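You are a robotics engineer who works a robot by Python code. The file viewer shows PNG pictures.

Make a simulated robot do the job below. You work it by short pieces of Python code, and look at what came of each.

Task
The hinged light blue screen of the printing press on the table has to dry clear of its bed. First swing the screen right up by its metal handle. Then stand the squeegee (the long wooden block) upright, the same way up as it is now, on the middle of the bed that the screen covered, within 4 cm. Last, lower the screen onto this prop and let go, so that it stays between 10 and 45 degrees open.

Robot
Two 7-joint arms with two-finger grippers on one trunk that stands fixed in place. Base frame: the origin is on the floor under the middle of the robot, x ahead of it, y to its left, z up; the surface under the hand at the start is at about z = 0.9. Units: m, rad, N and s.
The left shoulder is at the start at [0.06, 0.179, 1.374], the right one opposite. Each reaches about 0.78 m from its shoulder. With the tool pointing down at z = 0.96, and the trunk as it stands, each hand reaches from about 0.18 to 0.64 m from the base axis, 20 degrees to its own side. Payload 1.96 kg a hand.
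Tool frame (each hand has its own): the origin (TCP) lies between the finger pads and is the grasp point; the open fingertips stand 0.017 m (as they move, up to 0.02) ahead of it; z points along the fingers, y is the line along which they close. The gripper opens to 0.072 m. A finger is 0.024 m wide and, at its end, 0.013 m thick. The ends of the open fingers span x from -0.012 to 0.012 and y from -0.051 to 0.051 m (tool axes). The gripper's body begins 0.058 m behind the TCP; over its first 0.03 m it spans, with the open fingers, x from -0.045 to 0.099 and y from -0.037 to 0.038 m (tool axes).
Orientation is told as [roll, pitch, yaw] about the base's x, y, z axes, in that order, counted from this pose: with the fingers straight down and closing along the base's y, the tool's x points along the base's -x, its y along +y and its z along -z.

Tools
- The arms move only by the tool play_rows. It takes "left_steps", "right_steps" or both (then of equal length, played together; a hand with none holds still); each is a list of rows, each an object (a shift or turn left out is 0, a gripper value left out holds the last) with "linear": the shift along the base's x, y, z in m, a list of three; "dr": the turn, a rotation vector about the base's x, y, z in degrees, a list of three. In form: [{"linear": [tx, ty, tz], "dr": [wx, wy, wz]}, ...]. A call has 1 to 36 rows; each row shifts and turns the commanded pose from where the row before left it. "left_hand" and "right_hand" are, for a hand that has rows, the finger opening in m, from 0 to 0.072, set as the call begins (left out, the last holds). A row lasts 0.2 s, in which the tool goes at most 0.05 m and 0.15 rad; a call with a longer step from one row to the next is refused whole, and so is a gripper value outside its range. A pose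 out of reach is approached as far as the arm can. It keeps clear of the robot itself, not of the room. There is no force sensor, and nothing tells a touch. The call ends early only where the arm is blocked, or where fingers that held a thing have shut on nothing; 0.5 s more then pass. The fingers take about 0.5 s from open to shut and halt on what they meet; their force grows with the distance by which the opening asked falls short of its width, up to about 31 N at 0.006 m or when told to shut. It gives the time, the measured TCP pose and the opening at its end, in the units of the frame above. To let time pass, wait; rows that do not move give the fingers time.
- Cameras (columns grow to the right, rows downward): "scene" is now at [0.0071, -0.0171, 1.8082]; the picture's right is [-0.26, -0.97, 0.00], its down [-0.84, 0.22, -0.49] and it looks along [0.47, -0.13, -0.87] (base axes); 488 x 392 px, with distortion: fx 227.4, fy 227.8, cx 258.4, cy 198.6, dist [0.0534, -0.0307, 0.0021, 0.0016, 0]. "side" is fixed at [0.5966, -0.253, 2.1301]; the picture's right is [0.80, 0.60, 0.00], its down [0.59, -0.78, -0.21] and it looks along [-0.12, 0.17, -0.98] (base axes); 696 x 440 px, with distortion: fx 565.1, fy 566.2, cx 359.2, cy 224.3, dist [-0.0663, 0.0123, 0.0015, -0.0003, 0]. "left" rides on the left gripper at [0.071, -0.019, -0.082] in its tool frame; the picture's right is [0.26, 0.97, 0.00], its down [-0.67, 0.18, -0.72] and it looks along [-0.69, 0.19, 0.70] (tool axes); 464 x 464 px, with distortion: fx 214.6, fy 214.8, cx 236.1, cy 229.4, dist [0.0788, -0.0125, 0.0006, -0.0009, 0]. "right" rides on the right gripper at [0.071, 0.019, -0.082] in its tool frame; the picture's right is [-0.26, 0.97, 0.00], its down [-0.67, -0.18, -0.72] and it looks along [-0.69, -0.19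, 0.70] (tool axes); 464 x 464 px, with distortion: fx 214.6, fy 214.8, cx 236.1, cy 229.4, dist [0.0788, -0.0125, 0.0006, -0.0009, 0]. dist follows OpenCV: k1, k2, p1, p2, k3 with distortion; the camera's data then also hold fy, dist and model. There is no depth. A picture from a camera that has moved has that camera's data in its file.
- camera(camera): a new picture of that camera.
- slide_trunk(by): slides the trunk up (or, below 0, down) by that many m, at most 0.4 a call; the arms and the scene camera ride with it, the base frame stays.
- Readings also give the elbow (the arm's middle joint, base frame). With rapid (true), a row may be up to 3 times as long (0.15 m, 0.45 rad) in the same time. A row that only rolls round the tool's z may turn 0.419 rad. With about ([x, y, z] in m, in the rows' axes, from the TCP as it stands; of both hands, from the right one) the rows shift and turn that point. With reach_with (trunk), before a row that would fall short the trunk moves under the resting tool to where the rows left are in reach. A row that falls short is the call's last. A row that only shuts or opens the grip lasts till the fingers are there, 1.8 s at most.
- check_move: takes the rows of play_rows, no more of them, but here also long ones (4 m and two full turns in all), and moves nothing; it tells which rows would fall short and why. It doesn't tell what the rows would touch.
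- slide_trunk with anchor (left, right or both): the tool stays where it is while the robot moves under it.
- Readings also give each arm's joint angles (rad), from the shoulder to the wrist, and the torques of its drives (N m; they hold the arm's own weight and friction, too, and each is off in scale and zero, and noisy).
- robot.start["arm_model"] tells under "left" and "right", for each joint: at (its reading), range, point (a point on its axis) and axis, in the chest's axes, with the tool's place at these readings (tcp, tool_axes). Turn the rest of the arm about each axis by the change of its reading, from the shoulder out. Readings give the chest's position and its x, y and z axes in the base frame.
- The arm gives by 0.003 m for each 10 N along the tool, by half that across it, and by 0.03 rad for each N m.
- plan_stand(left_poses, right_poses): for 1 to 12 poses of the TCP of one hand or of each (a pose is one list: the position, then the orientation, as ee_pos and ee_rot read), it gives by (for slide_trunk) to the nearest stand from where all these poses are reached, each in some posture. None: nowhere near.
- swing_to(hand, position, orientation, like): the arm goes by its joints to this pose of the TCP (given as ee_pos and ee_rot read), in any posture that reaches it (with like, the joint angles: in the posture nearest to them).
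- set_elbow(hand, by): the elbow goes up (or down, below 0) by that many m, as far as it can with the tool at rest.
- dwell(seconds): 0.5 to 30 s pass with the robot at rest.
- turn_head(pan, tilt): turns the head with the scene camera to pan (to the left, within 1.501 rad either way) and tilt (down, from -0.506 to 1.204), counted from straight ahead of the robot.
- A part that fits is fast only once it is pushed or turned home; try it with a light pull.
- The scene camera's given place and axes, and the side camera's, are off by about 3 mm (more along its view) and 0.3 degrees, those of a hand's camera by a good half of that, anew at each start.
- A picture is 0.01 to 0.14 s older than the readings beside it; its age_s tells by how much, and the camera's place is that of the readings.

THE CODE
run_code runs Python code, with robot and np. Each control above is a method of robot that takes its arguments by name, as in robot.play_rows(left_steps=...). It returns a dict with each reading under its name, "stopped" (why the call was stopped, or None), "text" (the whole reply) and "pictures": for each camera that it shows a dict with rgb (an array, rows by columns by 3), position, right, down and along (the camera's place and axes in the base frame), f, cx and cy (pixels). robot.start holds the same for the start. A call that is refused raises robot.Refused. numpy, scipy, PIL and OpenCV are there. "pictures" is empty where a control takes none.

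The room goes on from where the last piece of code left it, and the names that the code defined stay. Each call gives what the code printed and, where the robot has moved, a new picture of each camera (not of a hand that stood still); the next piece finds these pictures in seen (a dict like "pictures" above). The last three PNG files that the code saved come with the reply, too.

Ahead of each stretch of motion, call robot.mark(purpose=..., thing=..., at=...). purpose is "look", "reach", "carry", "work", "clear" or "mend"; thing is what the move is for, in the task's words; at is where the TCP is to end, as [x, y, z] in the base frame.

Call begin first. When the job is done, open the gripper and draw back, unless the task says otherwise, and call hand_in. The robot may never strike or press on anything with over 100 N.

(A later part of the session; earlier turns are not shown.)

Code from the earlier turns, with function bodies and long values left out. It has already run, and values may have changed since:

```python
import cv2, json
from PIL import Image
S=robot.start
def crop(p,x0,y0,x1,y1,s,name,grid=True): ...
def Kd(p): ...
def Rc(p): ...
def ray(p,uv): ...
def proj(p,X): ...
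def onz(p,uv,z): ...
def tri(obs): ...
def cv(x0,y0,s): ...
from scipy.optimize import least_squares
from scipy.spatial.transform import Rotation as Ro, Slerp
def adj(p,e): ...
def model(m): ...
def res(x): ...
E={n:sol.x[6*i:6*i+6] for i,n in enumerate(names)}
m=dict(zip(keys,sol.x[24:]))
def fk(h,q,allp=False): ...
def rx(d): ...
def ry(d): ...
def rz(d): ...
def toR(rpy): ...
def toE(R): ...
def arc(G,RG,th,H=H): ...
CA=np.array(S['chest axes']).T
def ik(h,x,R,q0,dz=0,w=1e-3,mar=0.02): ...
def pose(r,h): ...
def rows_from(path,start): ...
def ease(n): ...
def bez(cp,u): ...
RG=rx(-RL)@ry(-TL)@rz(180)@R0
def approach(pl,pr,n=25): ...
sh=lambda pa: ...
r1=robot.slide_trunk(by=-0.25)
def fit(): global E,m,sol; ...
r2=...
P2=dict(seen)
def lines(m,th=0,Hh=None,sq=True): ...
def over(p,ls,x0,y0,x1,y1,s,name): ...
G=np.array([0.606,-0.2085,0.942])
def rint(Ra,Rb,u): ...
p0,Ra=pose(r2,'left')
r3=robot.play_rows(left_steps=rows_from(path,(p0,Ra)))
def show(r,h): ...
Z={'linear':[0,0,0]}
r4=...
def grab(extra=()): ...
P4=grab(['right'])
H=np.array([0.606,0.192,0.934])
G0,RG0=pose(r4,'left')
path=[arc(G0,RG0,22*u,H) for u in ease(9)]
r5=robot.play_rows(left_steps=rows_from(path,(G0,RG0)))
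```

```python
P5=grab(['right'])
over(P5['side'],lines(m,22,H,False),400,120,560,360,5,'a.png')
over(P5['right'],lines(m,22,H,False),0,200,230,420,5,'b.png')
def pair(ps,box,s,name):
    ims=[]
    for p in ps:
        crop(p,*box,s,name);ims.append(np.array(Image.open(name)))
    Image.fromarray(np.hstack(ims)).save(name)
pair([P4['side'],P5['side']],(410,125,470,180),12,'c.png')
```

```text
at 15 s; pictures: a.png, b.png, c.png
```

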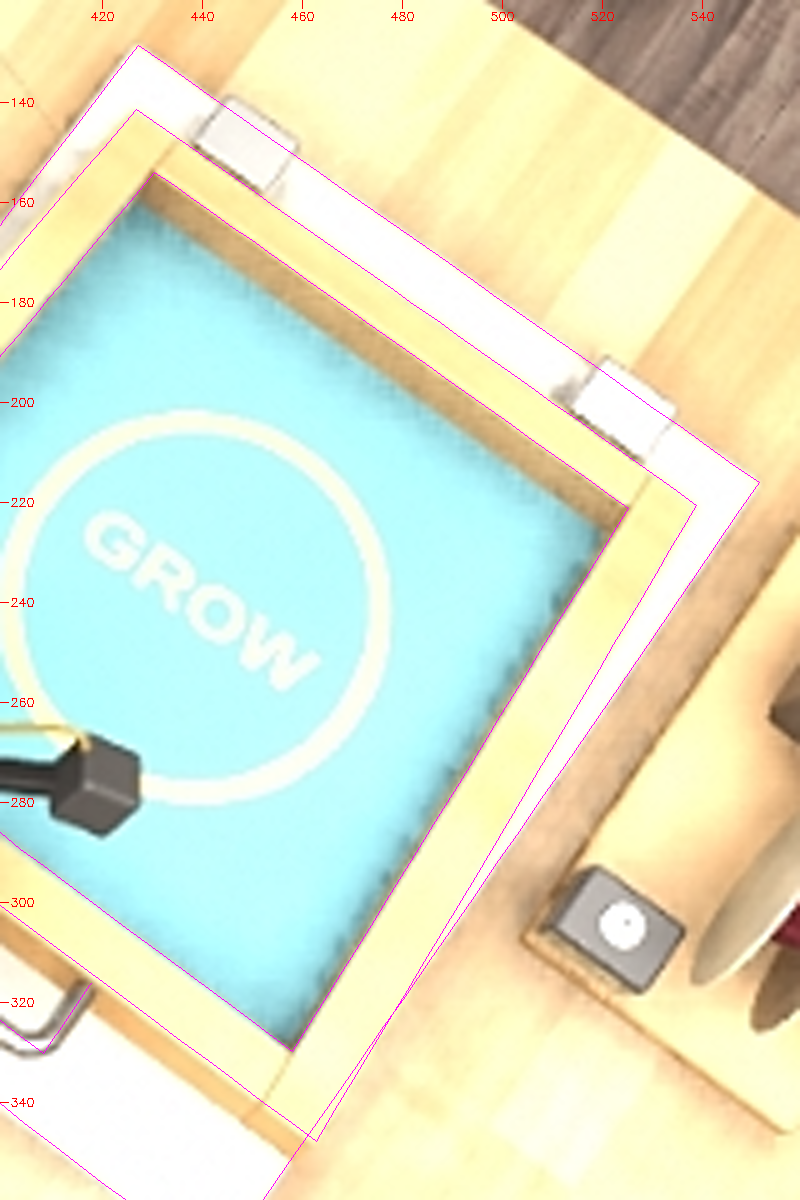

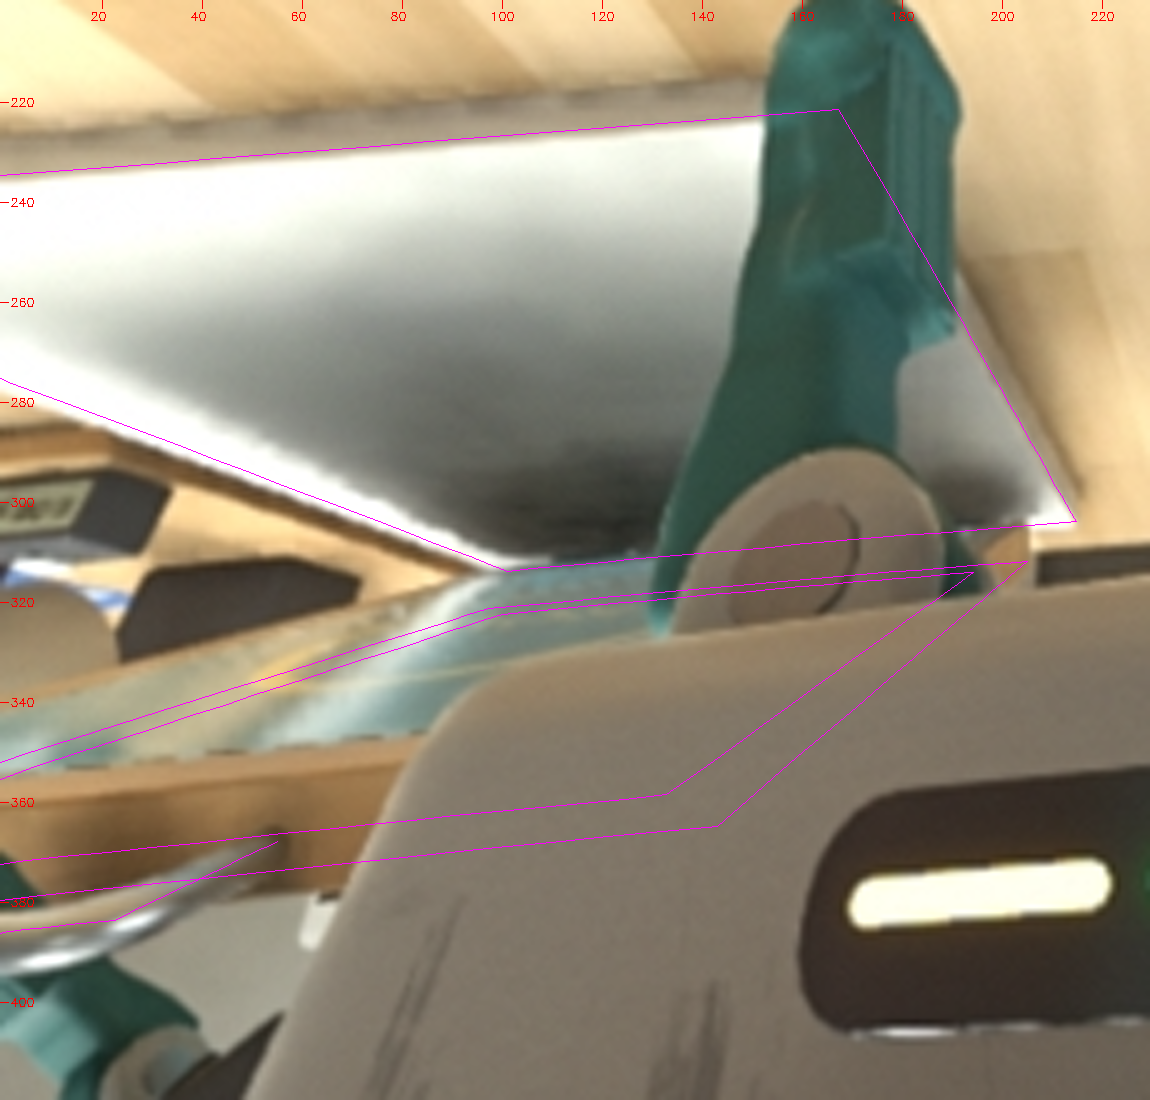

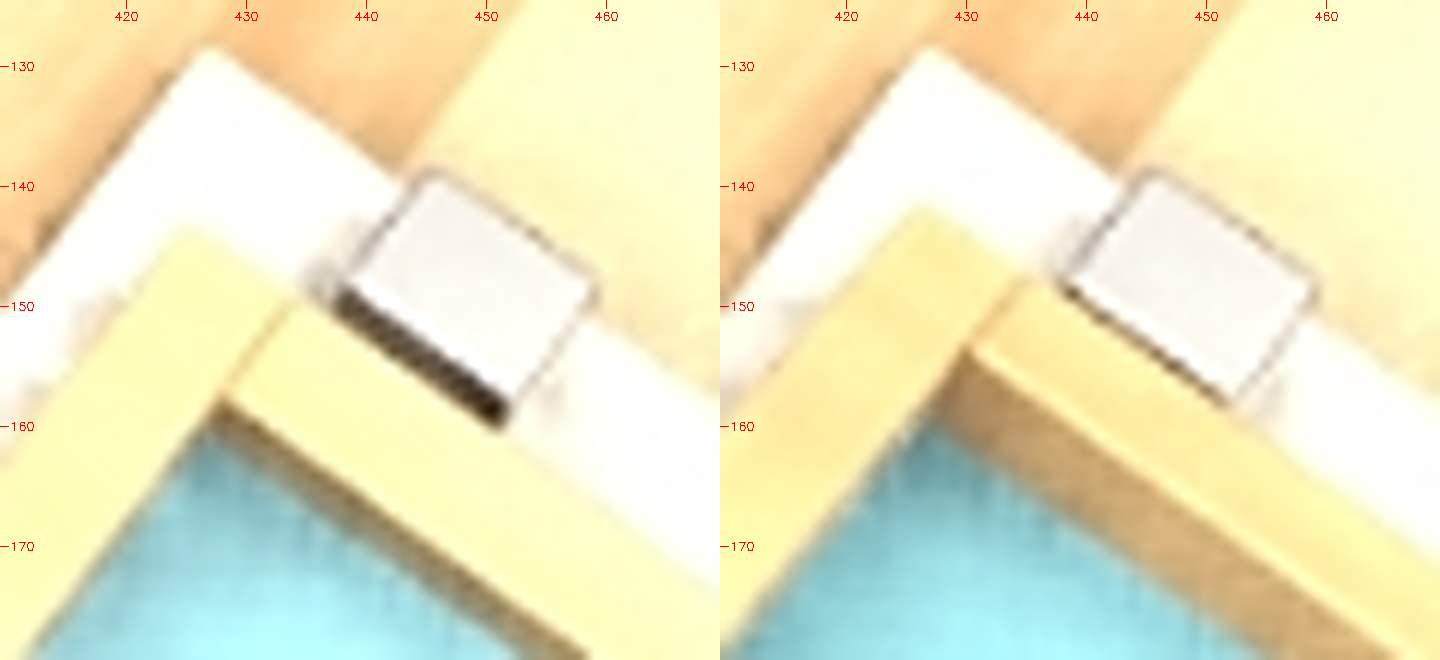

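```python
from scipy.ndimage import map_coordinates
def prof(p,A,B,rng=6):
    q=adj(p,E[p['name']]);U=proj(q,np.linspace(A,B,120));d=U[-1]-U[0];d/=np.linalg.norm(d);n=np.array([d[1],-d[0]])
    ts=np.arange(-rng,rng+.01,.1)
    pr=np.array([[map_coordinates(p['rgb'][...,c].astype(float),((U+t*n)[:,1],(U+t*n)[:,0]),order=1).mean() for c in range(3)] for t in ts])
    return ts,pr,n
def edges(p,A,B,rng=6):
    ts,pr,n=prof(p,A,B,rng);g=np.linalg.norm(np.gradient(pr,axis=0),axis=1)
    return [(round(ts[i],1),round(g[i],1)) for i in range(1,len(g)-1) if g[i]>=g[max(0,i-8):i+9].max() and g[i]>2],n.round(2)
def sp(x,y,z,th,Hh): return Hh+rx(-th)@(np.array([x,y,z])-Hh)
yi=m['cy']+m['il'];yo=yi+m['fw'];fz=m['fz']
for Pn,th in((P4,0),(P5,22)):
    for nm,y,z in(('inner top',yi,fz),('outer top',yo,fz),('inner bot',yi,fz-.02)):
        print(th,nm,edges(Pn['side'],sp(.55,y,z,th,H),sp(.66,y,z,th,H),2.5))
def wrench(r,h):
    q=r[h+'_joint angles'];x,T,ps,ax=fk(h,q,True)
    return np.cross(ax,x-ps),ax,ps,x
for r in(r2,r3,r4,r5): print(r['left_joint torques'],(CA@fk('left',r['left_joint angles'])[0]+r['chest position']-r['left_ee_pos']).round(4))
```

```text
0 inner top ([(np.float64(0.0), np.float64(13.7))], array([ 0.58, -0.82]))
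0 outer top ([(np.float64(0.3), np.float64(2.2))], array([ 0.58, -0.82]))
0 inner bot ([(np.float64(-0.2), np.float64(8.0))], array([ 0.58, -0.81]))
22 inner top ([(np.float64(-0.2), np.float64(7.6))], array([ 0.58, -0.82]))
22 outer top ([(np.float64(0.0), np.float64(3.4))], array([ 0.58, -0.82]))
22 inner bot ([(np.float64(-0.5), np.float64(5.2))], array([ 0.58, -0.81]))
[-1.14, -15.48, 2.54, -7.65, -0.34, 0.35, -0.05] [-0.0037  0.0019  0.0012]
[-0.81, -16.17, 1.64, -6.68, -0.3, 0.3, 0.08] [-0.0028  0.0006  0.0016]
[0.18, -16.33, 1.56, -7.51, -0.45, 0.03, -0.03] [-0.0041  0.0009  0.0015]
[3.4, -15.01, 0.41, -7.74, -0.68, -0.11, 0.08] [-0.0026  0.0014  0.0021]
at 15 s; pictures: none, as the robot has not moved
```

```python
H=np.array([0.606,0.193,0.9368])
def swing(r,th0,th1,n,**kw):
    path=[arc(G0,RG0,th0+(th1-th0)*u,H) for u in ease(n)]
    out=robot.play_rows(left_steps=rows_from(path,pose(r,'left')),**kw);rep(out,th1);return out
def rep(out,th1):
    show(out,'left')
    p,R=pose(out,'left');x,T=arc(G0,RG0,th1,H)
    d=rx(th1)@(p-x)
    print('dev mm x, outward, tangential',(d*[1e3,-1e3,1e3]).round(1),'rot',Ro.from_matrix(R@T.T).as_rotvec().round(4))
r6=swing(r5,22,62,13)
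```

```text
None {'ee_pos': [0.6055, 0.009, 1.2959], 'ee_rot': [1.242, 0.223, -2.554], 'opening': 0.0095, 'joint angles': [0.803, 1.042, 1.749, 1.389, 2.431, -0.6, 0.97], 'joint torques': [2.9, -7.22, 4.75, -4.41, -0.37, -0.05, 0.01], 'elbow': [0.244, 0.3211, 1.2643]} [0.0017, -0.0016, 1.1237]
dev mm x, outward, tangential [-1.1  1.4  0.9] rot [-0.0037 -0.0019 -0.0051]
at 18 s; pictures: scene, left, side
```

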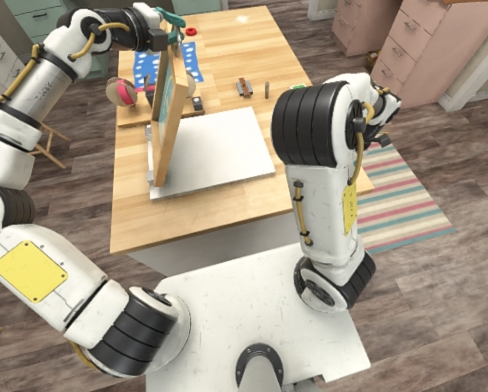

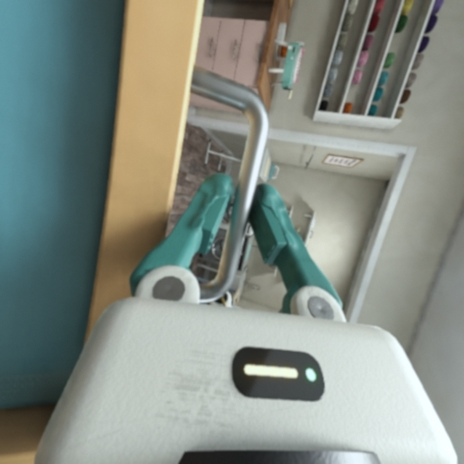

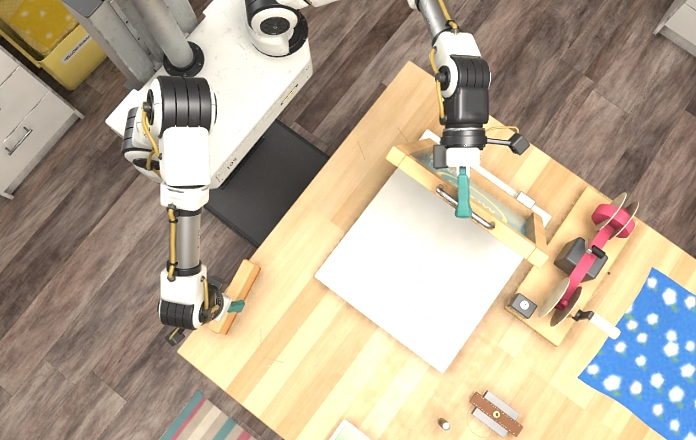

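```python
P6=grab(['right'])
def Yg(h,q):
    x,T,ps,ax=fk(h,q,True);g=np.array([0,0,9.81])
    cs=[((ps[1]+ps[3])/2,3),((ps[3]+ps[5])/2,5),(x-0.1*T[:,2],7)]
    return np.array([[np.dot(np.cross(ax[i],c-ps[i]),g) if i<n else 0 for c,n in cs] for i in range(7)])
smp=[(S,'left'),(r1,'left'),(r2,'left'),(r3,'left'),(S,'right'),(r1,'right'),(r2,'right')]
A_=np.vstack([Yg(h,r[h+'_joint angles']) for r,h in smp]);b_=np.concatenate([r[h+'_joint torques'] for r,h in smp])
mass=np.linalg.lstsq(A_,b_,rcond=None)[0];print(mass,(A_@mass-b_).reshape(-1,7).round(2))
def force(r,h):
    t=np.array(r[h+'_joint torques'])-Yg(h,r[h+'_joint angles'])@mass
    J=wrench(r,h)[0];W=np.array([1,1,1,1,2,2,2.])
    F=np.linalg.lstsq(J*W[:,None],t*W,rcond=None)[0]
    return F,(t-J@F).round(2)
for r,th in((r3,0),(r4,0),(r5,22),(r6,62)):
    F,e=force(r,'left');print(th,'force by hand: x, outward, tangential',(rx(th)@F*[1,-1,1]).round(1),e)
over(P6['scene'],lines(m,62,H,False),135,30,215,205,6,'a.png')
over(P6['side'],lines(m,62,H,False),380,120,560,280,6,'b.png')
pair([P4['left'],P5['left'],P6['left']],(160,55,310,310),3,'c.png')
```

```text
[0.0312586  2.43984846 1.03963719] [[ 0.84 -0.41 -0.85  0.47  0.08 -0.08 -0.04]
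 [ 0.75  0.04 -1.03 -0.22  0.09 -0.14 -0.01]
 [ 1.16 -0.16 -1.21  0.7   0.11 -0.09  0.05]
 [ 0.83 -0.12 -0.44 -0.22  0.1  -0.01 -0.08]
 [ 0.57  0.24  1.57 -1.34 -0.21  0.09  0.01]
 [ 0.74 -0.05  1.95 -1.44 -0.19 -0.01  0.06]
 [-0.06 -0.1   1.34 -1.02 -0.22  0.19  0.03]]
0 force by hand: x, outward, tangential [-0.9  0.6  0. ] [-0.13  0.05  0.05  0.04 -0.23 -0.04  0.08]
0 force by hand: x, outward, tangential [-0.5 -0.7  0.7] [-0.01  0.31  0.49 -0.48 -0.21 -0.15 -0.03]
22 force by hand: x, outward, tangential [ 0.2 -5.2  3.7] [-0.06  0.06  0.19 -0.06 -0.27 -0.08  0.08]
62 force by hand: x, outward, tangential [ 0.1 -6.4  2.9] [-0.14 -0.13  0.18 -0.08 -0.34 -0.12  0.01]
at 18 s; pictures: a.png, b.png, c.png
```

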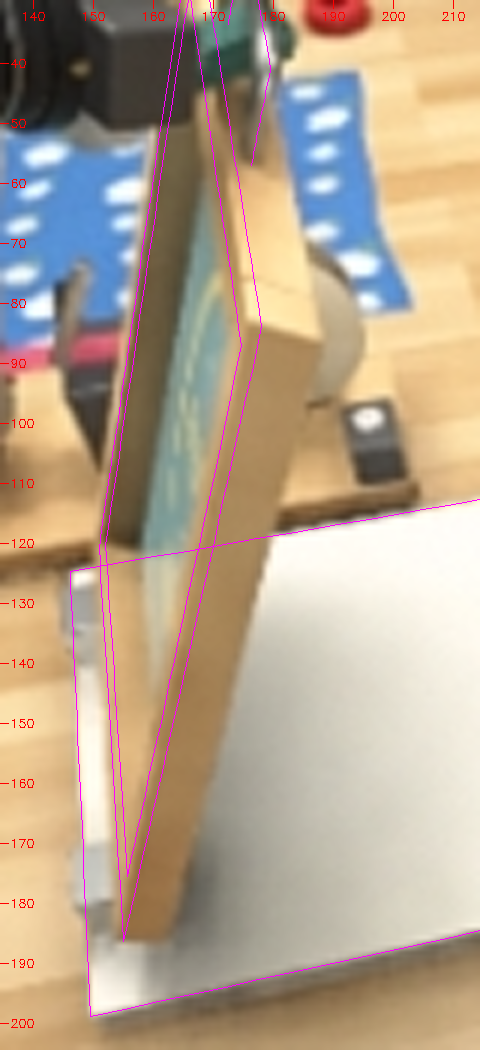

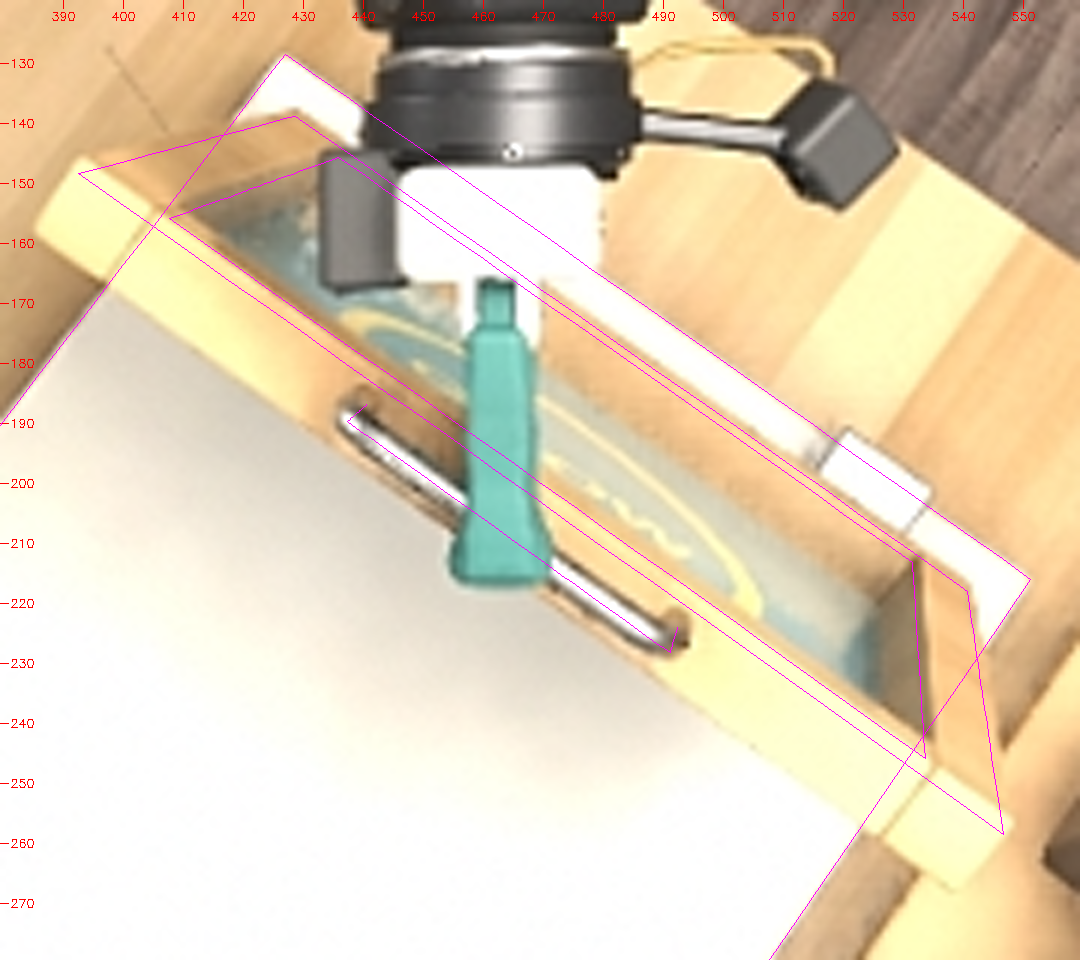

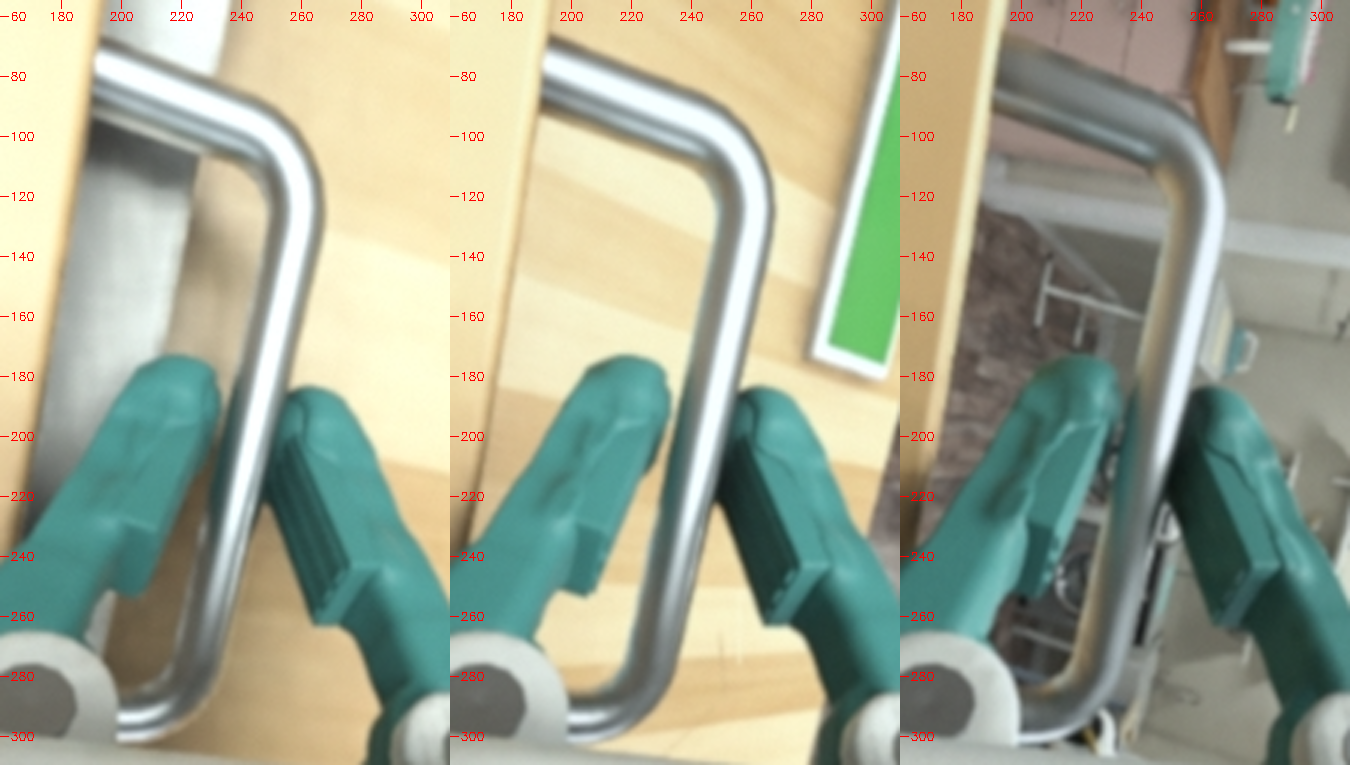

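```python
H=np.array([0.606,0.193,0.9385])
log=[];r=r6;th=62
for t1 in [70.5,75.5,80.7,86,90.5,93,95.5,98,100.6,103.2,105.6,108.1,110.5]:
    r=swing(r,th,t1,3 if t1-th>6 else 2 if t1-th>3 else 1);th=t1;log.append((th,r))
    F=rx(th)@force(r,'left')[0]*[1,-1,1];d=rx(th)@(pose(r,'left')[0]-arc(G0,RG0,th,H)[0])
    print('>>',th,F.round(1))
    if r['stopped'] or F[2]>7 or abs(F[1])>15 or d[2]<-0.002 or r['left_opening']<0.007: break
```

```text
None {'ee_pos': [0.6051, 0.0637, 1.3188], 'ee_rot': [1.358, 0.139, -2.526], 'opening': 0.0095, 'joint angles': [0.89, 1.196, 1.902, 1.377, 2.412, -0.66, 0.946], 'joint torques': [2.07, -6.52, 2.74, -3.98, -0.75, -0.35, 0.07], 'elbow': [0.2445, 0.3485, 1.2335]} [0.0013, -0.0006, 1.124]
dev mm x, outward, tangential [-1.5 -0.4  1.6] rot [0.003  0.0024 0.002 ]
>> 70.5 [ 5.3 -9.   0.4]
None {'ee_pos': [0.6054, 0.0957, 1.3287], 'ee_rot': [1.434, 0.09, -2.523], 'opening': 0.0095, 'joint angles': [0.927, 1.274, 1.967, 1.358, 2.449, -0.691, 0.897], 'joint torques': [1.24, -7.51, 3.17, -4.48, -0.92, 0.49, 0.02], 'elbow': [0.239, 0.3611, 1.2144]} [-0.0002, -0.0012, 1.1234]
dev mm x, outward, tangential [-1.2  0.1 -0. ] rot [ 0.0004 -0.0014 -0.0037]
>> 75.5 [10.3 -6.  -0.1]
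None {'ee_pos': [0.6052, 0.1341, 1.336], 'ee_rot': [1.513, 0.033, -2.514], 'opening': 0.0095, 'joint angles': [0.962, 1.353, 2.026, 1.332, 2.484, -0.721, 0.857], 'joint torques': [1.15, -7.34, 2.02, -3.45, -1.17, 0.61, 0.13], 'elbow': [0.231, 0.3748, 1.1969]} [-0.0009, 0.0, 1.1231]
dev mm x, outward, tangential [-1.4 -0.2  2.6] rot [-0.0061 -0.0013  0.0005]
>> 80.7 [11.5 -7.7  0. ]
None {'ee_pos': [0.6062, 0.1671, 1.342], 'ee_rot': [1.578, -0.021, -2.515], 'opening': 0.0093, 'joint angles': [0.983, 1.417, 2.077, 1.295, 2.52, -0.763, 0.826], 'joint torques': [0.37, -8.19, 2.73, -3.12, -1.16, 1.1, 0.08], 'elbow': [0.2311, 0.38, 1.1823]} [-0.003, 0.0004, 1.1234]
dev mm x, outward, tangential [-0.4  2.3 -1.2] rot [ 0.002   0.0042 -0.001 ]
>> 86 [13.2 -5.5  0.2]
None {'ee_pos': [0.6056, 0.2007, 1.3415], 'ee_rot': [1.65, -0.055, -2.516], 'opening': 0.0093, 'joint angles': [1.0, 1.487, 2.126, 1.264, 2.552, -0.794, 0.78], 'joint torques': [-0.53, -7.23, 0.59, -1.84, -1.46, 0.22, 0.12], 'elbow': [0.2284, 0.3878, 1.1642]} [-0.0029, 0.0003, 1.1235]
dev mm x, outward, tangential [-1.   1.1  0.7] rot [ 0.0024 -0.0104  0.001 ]
>> 90.5 [ 11.3 -10.7  -0.1]
None {'ee_pos': [0.6054, 0.2173, 1.3405], 'ee_rot': [1.681, -0.088, -2.522], 'opening': 0.0093, 'joint angles': [1.005, 1.515, 2.147, 1.237, 2.573, -0.819, 0.771], 'joint torques': [-0.93, -7.35, -0.39, -1.14, -1.59, -0.1, 0.14], 'elbow': [0.2284, 0.3901, 1.1542]} [-0.0031, 0.0005, 1.1235]
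dev mm x, outward, tangential [-1.2  0.7 -0.3] rot [ 0.0016 -0.0017 -0.0025]
>> 93 [ 10.3 -12.6  -0.3]
None {'ee_pos': [0.6062, 0.2353, 1.3389], 'ee_rot': [1.72, -0.122, -2.518], 'opening': 0.0093, 'joint angles': [1.014, 1.546, 2.166, 1.22, 2.59, -0.827, 0.764], 'joint torques': [-1.95, -6.61, -1.39, -0.93, -1.9, -0.3, 0.11], 'elbow': [0.2248, 0.3892, 1.1496]} [-0.0035, 0.0007, 1.1235]
dev mm x, outward, tangential [-0.4  0.6  0.2] rot [-0.0061  0.0035  0.0055]
>> 95.5 [ 11.5 -14.7  -0.6]
None {'ee_pos': [0.6057, 0.2546, 1.3373], 'ee_rot': [1.762, -0.139, -2.533], 'opening': 0.0093, 'joint angles': [1.009, 1.578, 2.194, 1.178, 2.611, -0.866, 0.733], 'joint torques': [-3.33, -6.05, -2.05, -0.99, -2.07, -0.59, 0.07], 'elbow': [0.2287, 0.3921, 1.1454]} [-0.0017, -0.0002, 1.124]
dev mm x, outward, tangential [-0.9  1.5  2. ] rot [-0.0063 -0.0067 -0.004 ]
>> 98 [ 11.9 -16.5  -0.9]
at 24 s; pictures: scene, left, side
```

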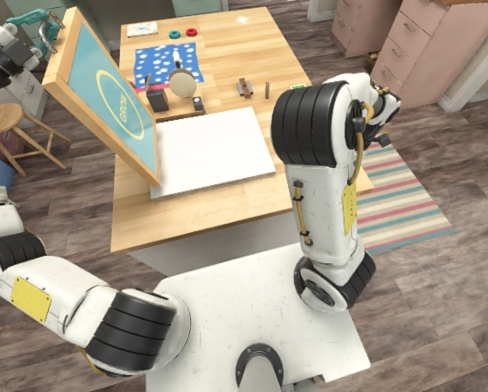

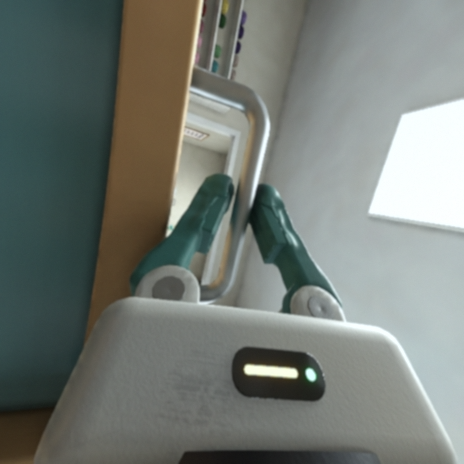

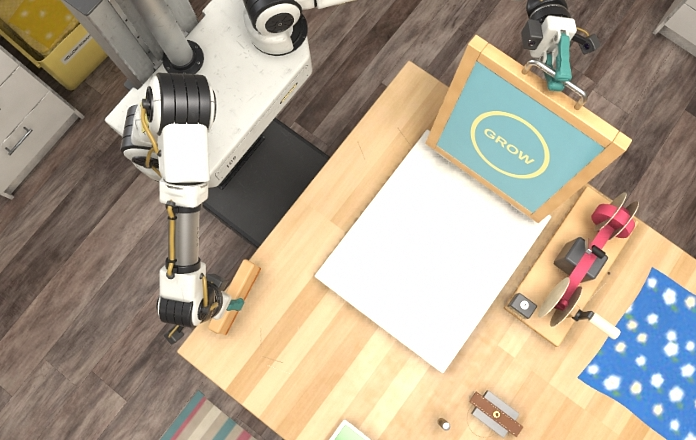

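```python
hist=[(22,r5,np.array([0.606,0.192,0.934])),(62,r6,np.array([0.606,0.193,0.9368]))]+[(t,r_,H) for t,r_ in log]
cp,cR=G0.copy(),RG0.copy();pp,pR=G0,RG0
for t,r_,Hh in hist:
    x,T=arc(G0,RG0,t,Hh);cp=cp+x-pp;cR=T@pR.T@cR;pp,pR=pose(r_,'left')
    print(t,(rx(t)@(cp-pp)*[1e3,-1e3,1e3]).round(1),Ro.from_matrix(cR@pR.T).as_rotvec().round(3),(rx(t)@force(r_,'left')[0]*[1,-1,1]).round(1))
CMD={'left':(cp,cR)}
H=np.array([0.606,0.1935,0.939]);G0=G0+[-0.0005,0,0]
def play(h,path,**kw):
    out=robot.play_rows(**{h+'_steps':rows_from(path,CMD[h])},**kw)
    CMD[h]=path[-1] if not out['stopped'] else pose(out,h)
    return out
def swing(th0,th1,n,**kw):
    out=play('left',[arc(G0,RG0,th0+(th1-th0)*u,H) for u in ease(n)],**kw);return out
def st(r,th):
    F=rx(th)@force(r,'left')[0]*[1,-1,1];d=rx(th)@(pose(r,'left')[0]-arc(G0,RG0,th,H)[0])*[1e3,-1e3,1e3]
    print('>>',th,r['stopped'],'F',F.round(1),'dev',d.round(1),r['left_opening'],r['time']);return F,d
for t1 in [100.6,103.2,105.6,108.1,110.5,113,115.5]:
    r=swing(th,t1,1);th=t1;F,d=st(r,th)
    if r['stopped'] or F[2]>4.5 or abs(F[1])>18 or d[2]<-3 or r['left_opening']<0.007: break
```

```text
22 [ 0.9 -1.4 -0.4] [-0.001  0.006  0.004] [ 0.2 -5.2  3.7]
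62 [ 2.  -2.8 -0.3] [0.003 0.009 0.004] [ 0.1 -6.4  2.9]
70.5 [ 3.5 -2.4 -1.4] [0.    0.007 0.001] [ 5.3 -9.   0.4]
75.5 [ 4.7 -2.7 -1.2] [-0.     0.009  0.004] [10.3 -6.  -0.1]
80.7 [ 6.1 -2.6 -3.6] [0.006 0.01  0.003] [11.5 -7.7  0. ]
86 [ 6.5 -5.2 -2.1] [0.004 0.006 0.003] [13.2 -5.5  0.2]
90.5 [ 7.5 -6.4 -2.4] [0.001 0.017 0.001] [ 11.3 -10.7  -0.1]
93 [ 8.7 -7.2 -1.8] [-0.     0.018  0.003] [ 10.3 -12.6  -0.3]
95.5 [ 9.1 -7.9 -1.7] [ 0.006  0.015 -0.003] [ 11.5 -14.7  -0.6]
98 [10.  -9.5 -3.4] [0.012 0.021 0.   ] [ 11.9 -16.5  -0.9]
>> 100.6 None F [-1.   0.9 -1.3] dev [-0.5  0.1  3.6] 0.0093 24.6
>> 103.2 stopped in row 1 (left hand): the held thing left the tool; the commanded pose is now the measured one F [ 3.3 -0.1 -0.8] dev [-3.6  1.7  2.5] 0.0001 25.4
at 25 s; pictures: scene, left, side
```

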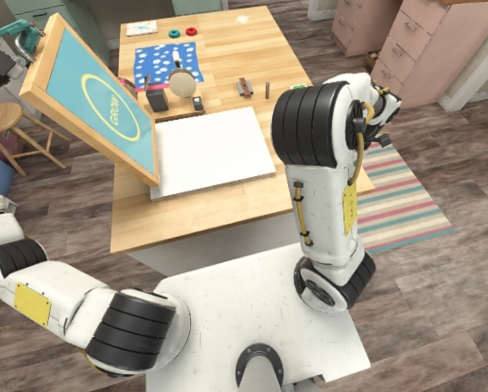

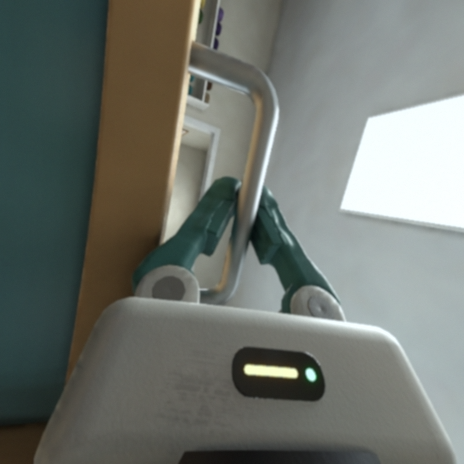

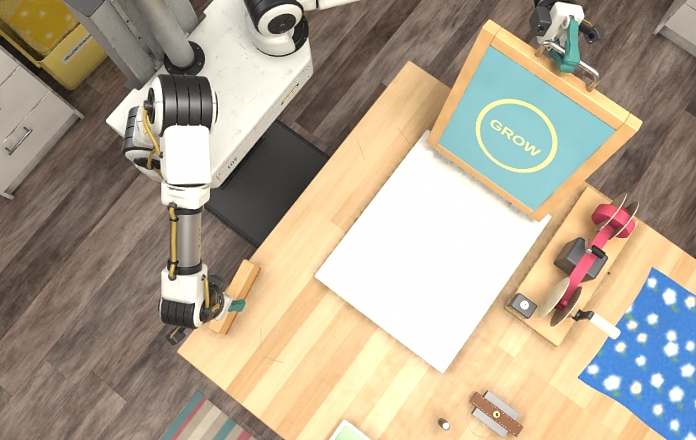

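```python
r7=r;print(r7['text'])
P7=grab(['right'])
crop(P7['side'],500,0,630,110,9,'a.png')
pair([P6['left'],P7['left']],(140,30,310,320),4,'b.png')
crop(P7['scene'],0,0,100,120,9,'c.png')
```

```text
time: 25.4
left_ee_pos: [0.6025, 0.2912, 1.3313]
left_ee_rot: [1.833, -0.191, -2.536]
left_opening: 0.0001
left_joint angles: [1.042, 1.639, 2.236, 1.161, 2.646, -0.895, 0.721]
left_joint torques: [-1.24, -13.19, 6.05, 1.03, 0.44, 0.31, 0.04]
left_elbow: [0.2211, 0.3994, 1.1251]
right_ee_pos: [0.337, -0.3404, 1.0341]
right_ee_rot: [0.001, -0.178, 1.752]
right_opening: 0.0579
right_joint angles: [-0.569, 0.48, -1.344, 2.087, -2.52, -1.183, 0.293]
right_joint torques: [0.0, -4.57, -4.62, -4.1, 0.09, -0.28, -0.01]
right_elbow: [0.1896, -0.1359, 1.3601]
left joints allow a turn about the tool's z of: [3.84, -2.269]
trunk travel left (down, up): [-0.668, 0.322]
chest position: [0.0018, 0.0003, 1.1237]
chest axes: [[1.0, 0.0001, -0.0015], [-0.0001, 1.0, -0.0005], [0.0015, 0.0005, 1.0]]
head pan, tilt: [-0.258, 1.056]
stopped in row 1 (left hand): the held thing left the tool; the commanded pose is now the measured one
at 25 s; pictures: a.png, b.png, c.png
```

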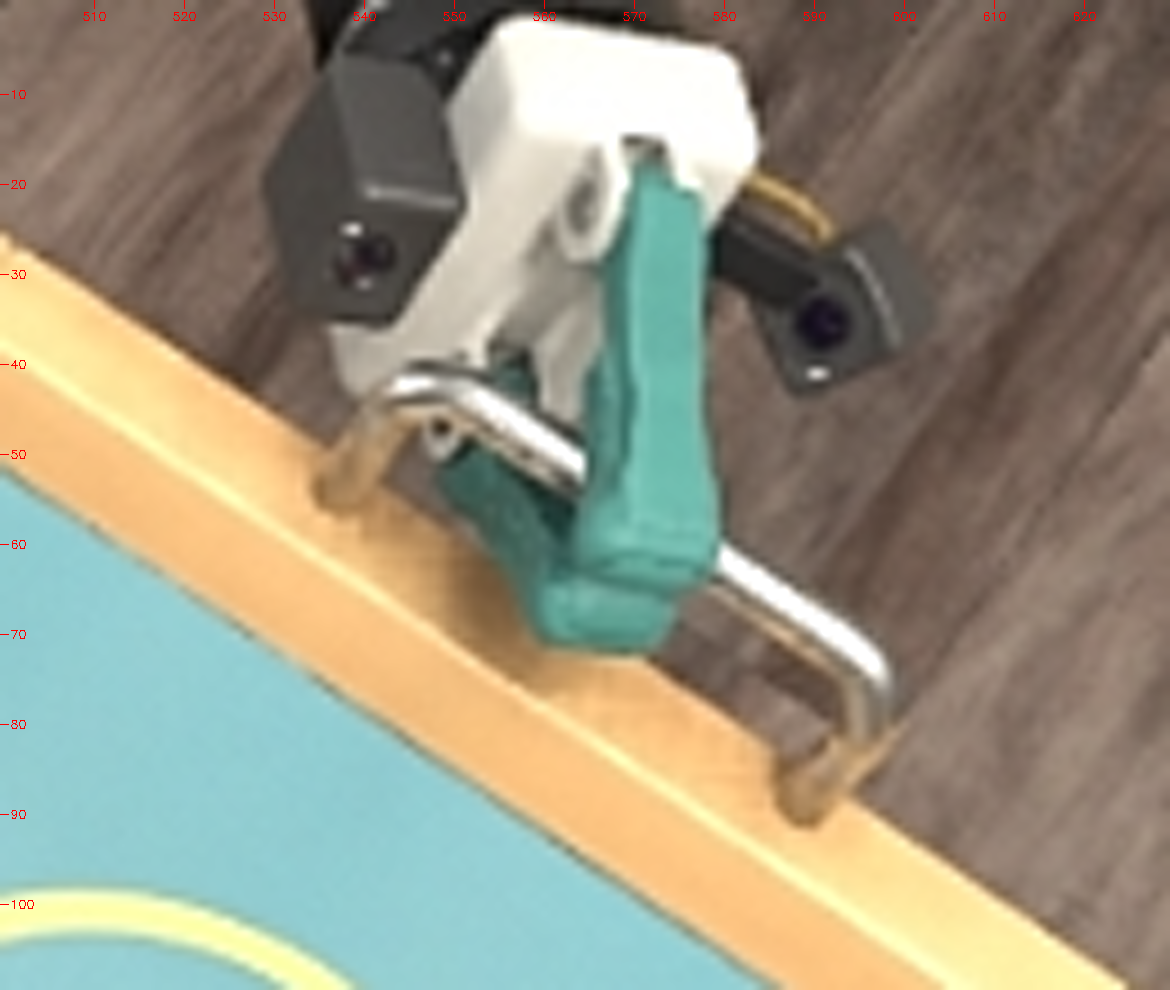

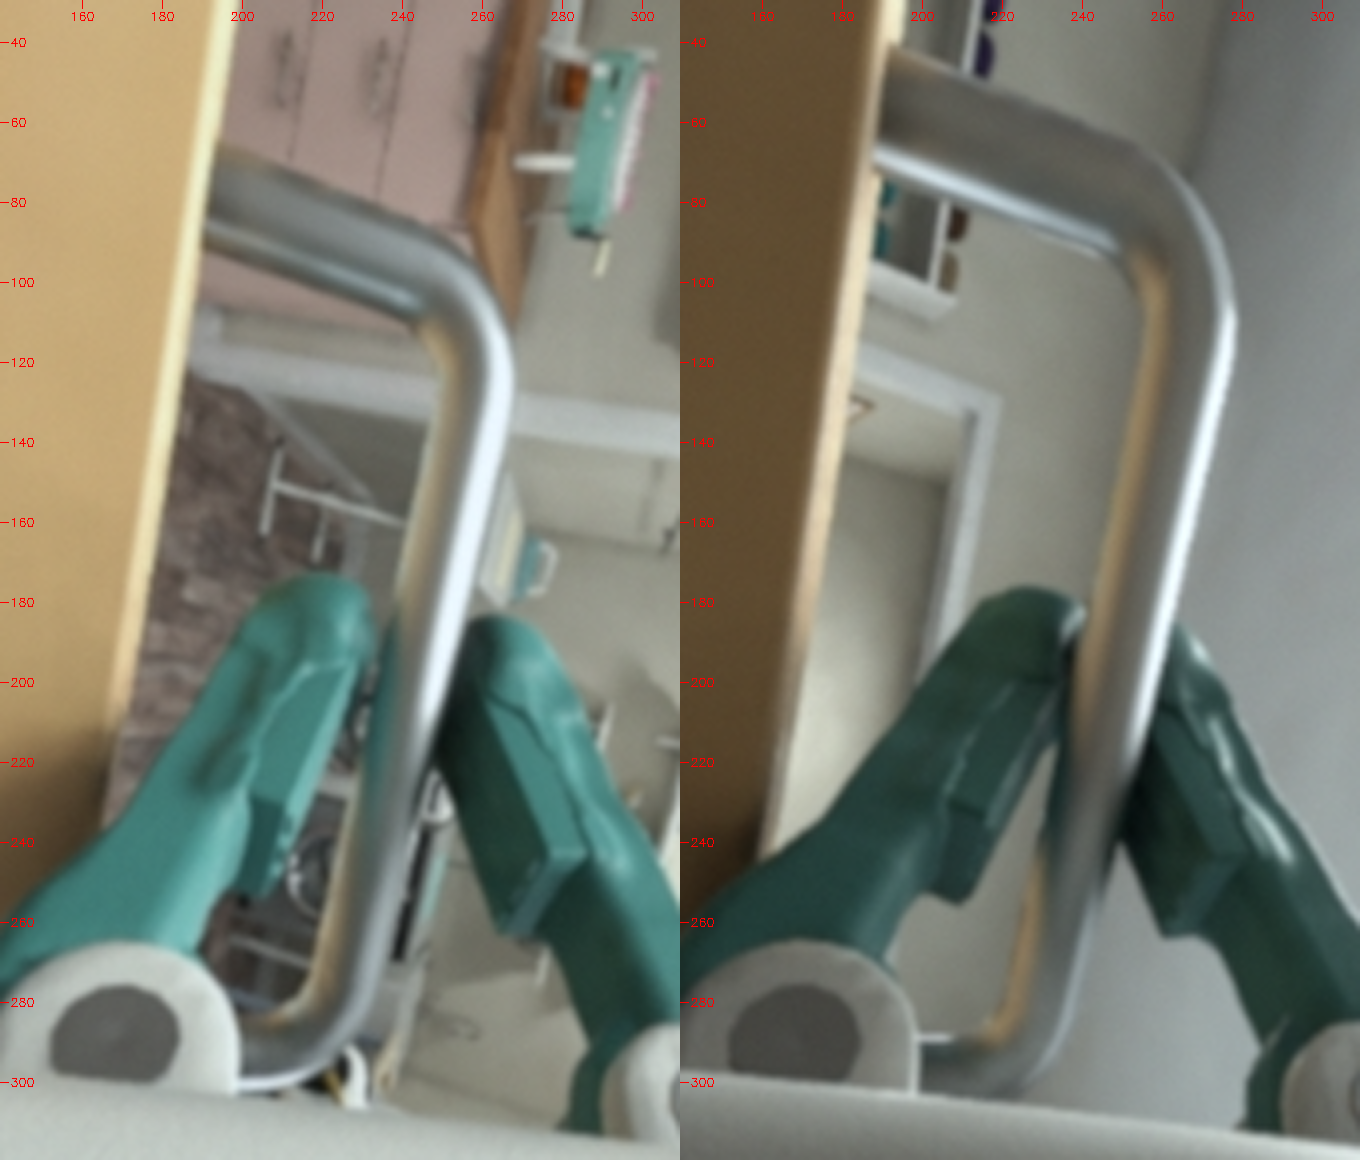

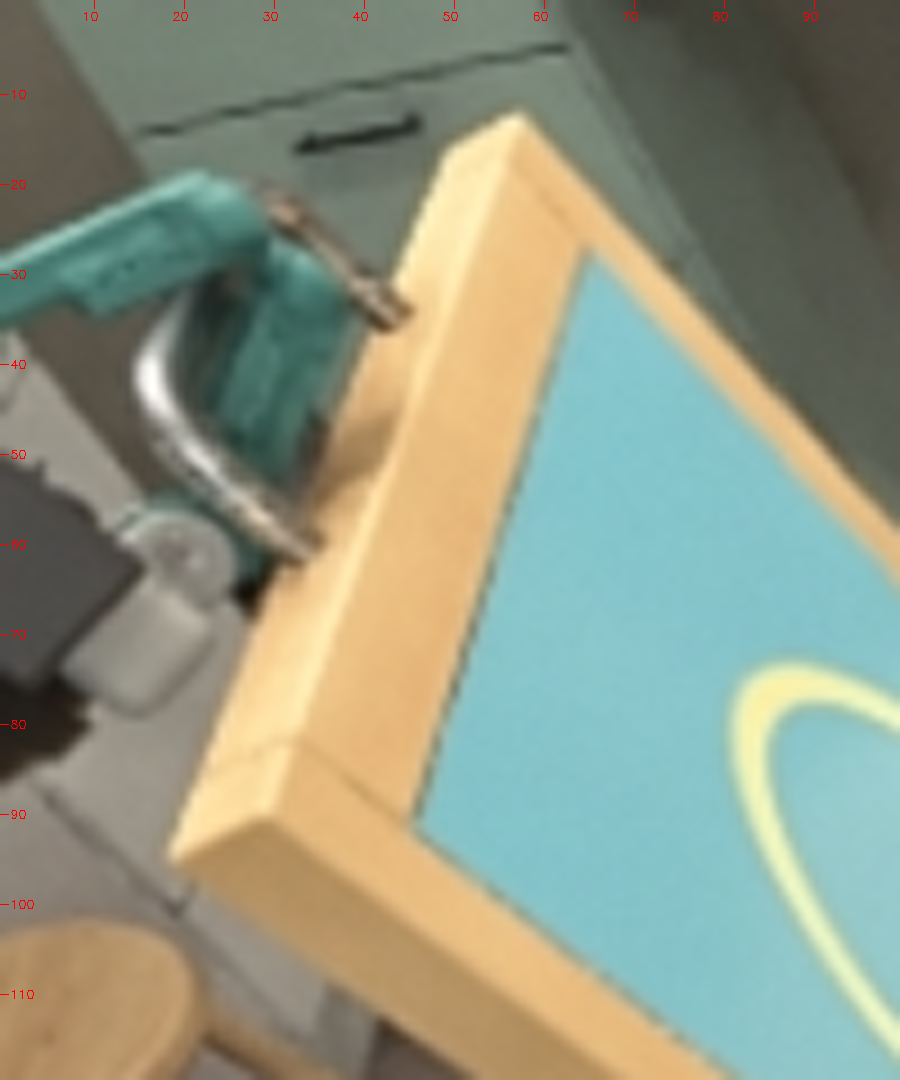

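```python
e_=cv(0,0,9);f_=cv(500,0,9)
o=m['il']+m['fw'];ow=m['iw']+m['fw']
sc7=adj(P7['scene'],E['scene']);sd7=adj(P7['side'],E['side'])
sc6=adj(P6['scene'],E['scene']);sd6=adj(P6['side'],E['side'])
g_=cv(135,30,6);h_=cv(380,120,6)
def rs(x):
    th7,th6,hy,hz,zb,zh=x;Hh=np.array([.6,hy,hz]);r=[]
    for cam,uv,X,t in[(sc7,e_(168,860),(m['cx']-ow,m['cy']-o,fz),th7),(sc7,e_(272,815),(m['cx']-ow,m['cy']-o,zb),th7),
      (sc7,e_(443,157),(m['cx']+ow,m['cy']-o,fz),th7),(sc7,e_(522,110),(m['cx']+ow,m['cy']-o,zb),th7),
      (sd7,f_(343,485),(m['cx']-.0515,m['cy']-o,zh),th7),(sd7,f_(803,797),(m['cx']+.0515,m['cy']-o,zh),th7),
      (sc6,g_(255,320),(m['cx']-ow,m['cy']-o,fz),th6),(sc6,g_(322,340),(m['cx']-ow,m['cy']-o,zb),th6),
      (sc6,g_(120,941),(m['cx']-ow,m['cy']+o,fz),th6),(sc6,g_(168,942),(m['cx']-ow,m['cy']+o,zb),th6),
      (sd6,h_(81,155),(m['cx']-ow,m['cy']-o,fz),th6),(sd6,h_(31,232),(m['cx']-ow,m['cy']-o,zb),th6),
      (sd6,h_(1016,823),(m['cx']+ow,m['cy']-o,fz),th6),(sd6,h_(955,896),(m['cx']+ow,m['cy']-o,zb),th6)]:
        r+=list(proj(cam,sp(*X,t,Hh))[0]-uv)
    return np.array(r)
s=least_squares(rs,[105,62,.1935,.939,.922,.936]);print(s.x.round(4),s.fun.round(1))
crop(P7['left'],60,150,360,464,3,'a.png')
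crop(P7['right'],0,200,300,464,3,'b.png')
```

```text
[105.3053  62.3739   0.1949   0.9369   0.9201   0.9397] [ 0.3  0.3 -0.4 -0.4  0.3 -0.4 -0.2  0.2 -0.1  0.1  1.7  0.9 -0.9  0.1
  0.3  0.2 -0.  -0.1  0.4  0.1  0.9  1.   1.   0.6 -0.4 -0.  -0.  -0.2]
at 25 s; pictures: a.png, b.png
```

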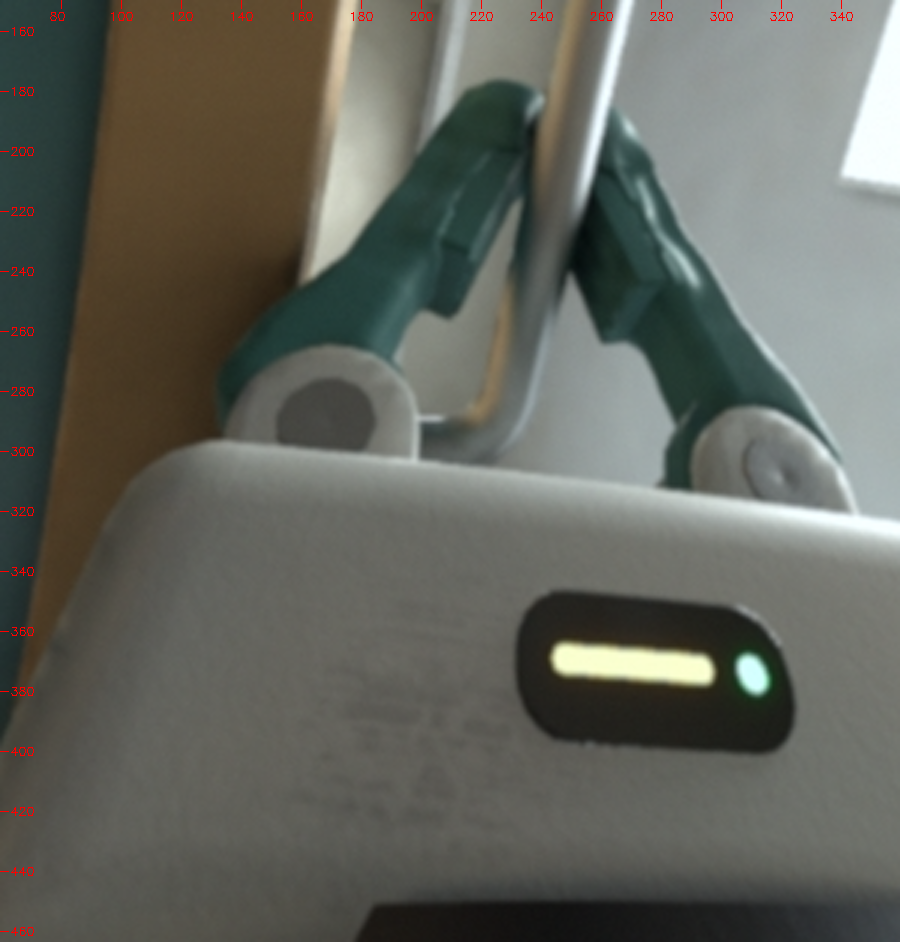

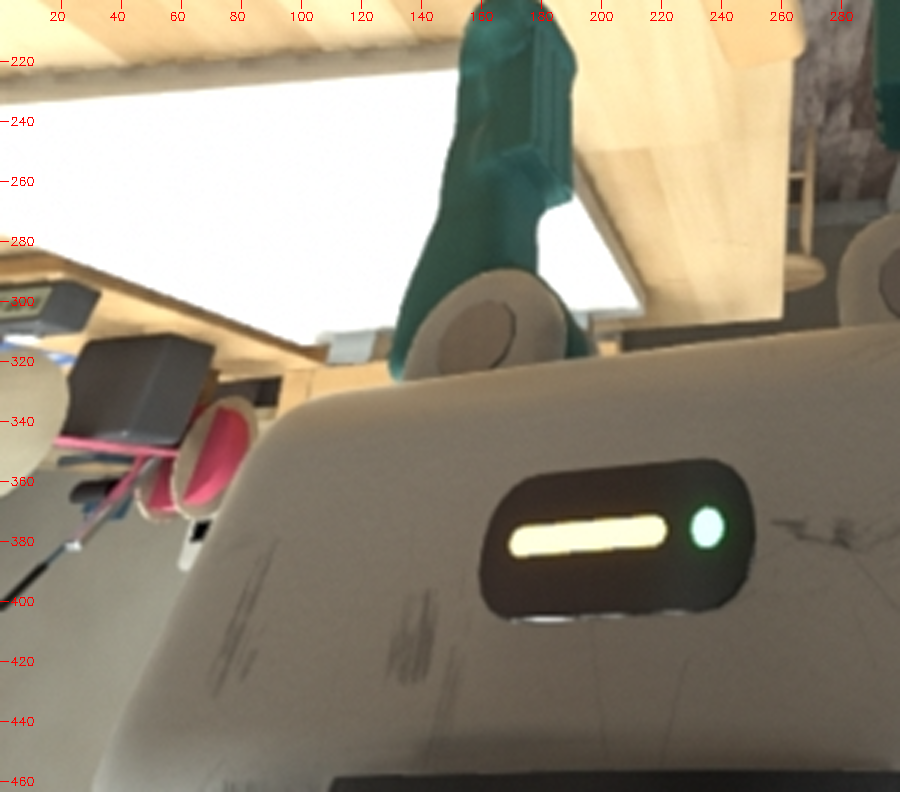

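```python
m['hz']=0.9395;m['hy']=-0.2115
over(P7['left'],lines(m,105.1,H,False),80,20,320,440,2.5,'a.png')
over(P4['left'],lines(m,0,H,False),80,20,320,440,2.5,'b.png')
Image.fromarray(np.hstack([np.array(Image.open(n)) for n in('a.png','b.png')])).save('c.png')
import os;os.remove('a.png');os.remove('b.png')
B0=np.array([0.605,-0.209,0.9405]);RG1=rx(30)@RG
tgt=arc(B0,RG1,105.1,H)
path=[(CMD['left'][0]*(1-u)+u*tgt[0],rint(CMD['left'][1],tgt[1],u)) for u in ease(6)]
full=path+[arc(B0,RG1,t,H) for t in range(100,19,-5)]
print(robot.check_move(left_steps=rows_from(full,CMD['left']))['text'])
q=np.array(r7['left_joint angles'])
for x,R in full:
    q,e=ik('left',x,R,q,-.25);print(x.round(3),q.round(2),round(e,4))
```

```text
every row is in reach
[0.603 0.292 1.331] [ 1.04  1.62  2.23  1.13  2.63 -0.93  0.71] 0.0
[0.603 0.293 1.33 ] [ 1.03  1.57  2.21  1.08  2.61 -0.99  0.69] 0.0
[0.604 0.296 1.329] [ 1.02  1.5   2.19  1.    2.58 -1.07  0.65] 0.0
[0.604 0.298 1.328] [ 1.    1.44  2.17  0.92  2.54 -1.16  0.61] 0.0
[0.605 0.299 1.328] [ 0.98  1.39  2.15  0.87  2.52 -1.21  0.57] 0.0
[0.605 0.3   1.327] [ 0.97  1.37  2.14  0.84  2.5  -1.24  0.56] 0.0
[0.605 0.265 1.335] [ 0.97  1.32  2.11  0.93  2.46 -1.19  0.6 ] 0.0
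[0.605 0.23  1.34 ] [ 0.96  1.27  2.08  0.99  2.42 -1.15  0.65] 0.0
[0.605 0.195 1.342] [ 0.93  1.21  2.04  1.05  2.38 -1.12  0.69] 0.0
[0.605 0.16  1.34 ] [ 0.9   1.15  1.99  1.09  2.34 -1.09  0.73] 0.0
[0.605 0.125 1.336] [ 0.85  1.09  1.95  1.11  2.29 -1.07  0.78] 0.0
[0.605 0.091 1.328] [ 0.79  1.04  1.89  1.13  2.25 -1.06  0.82] 0.0
[0.605 0.057 1.318] [ 0.71  0.99  1.82  1.14  2.2  -1.05  0.87] 0.0
[0.605 0.025 1.304] [ 0.62  0.94  1.75  1.14  2.15 -1.06  0.91] 0.0
[ 0.605 -0.006  1.288] [ 0.52  0.91  1.67  1.12  2.09 -1.07  0.95] 0.0
[ 0.605 -0.036  1.27 ] [ 0.4   0.9   1.58  1.1   2.03 -1.08  0.98] 0.0
[ 0.605 -0.064  1.248] [ 0.28  0.9   1.49  1.06  1.96 -1.11  1.01] 0.0
[ 0.605 -0.09   1.225] [ 0.15  0.92  1.41  1.02  1.9  -1.14  1.03] 0.0
[ 0.605 -0.114  1.199] [ 0.02  0.96  1.33  0.96  1.83 -1.18  1.05] 0.0
[ 0.605 -0.135  1.171] [-0.1   1.01  1.25  0.88  1.77 -1.21  1.04] 0.0
[ 0.605 -0.154  1.142] [-0.23  1.07  1.18  0.79  1.71 -1.25  1.03] 0.0
[ 0.605 -0.171  1.11 ] [-0.35  1.15  1.12  0.65  1.66 -1.28  0.99] 0.0
[ 0.605 -0.184  1.078] [-0.51  1.27  1.06  0.43  1.61 -1.31  0.91] 0.0
at 25 s; pictures: scene, side, c.png
```

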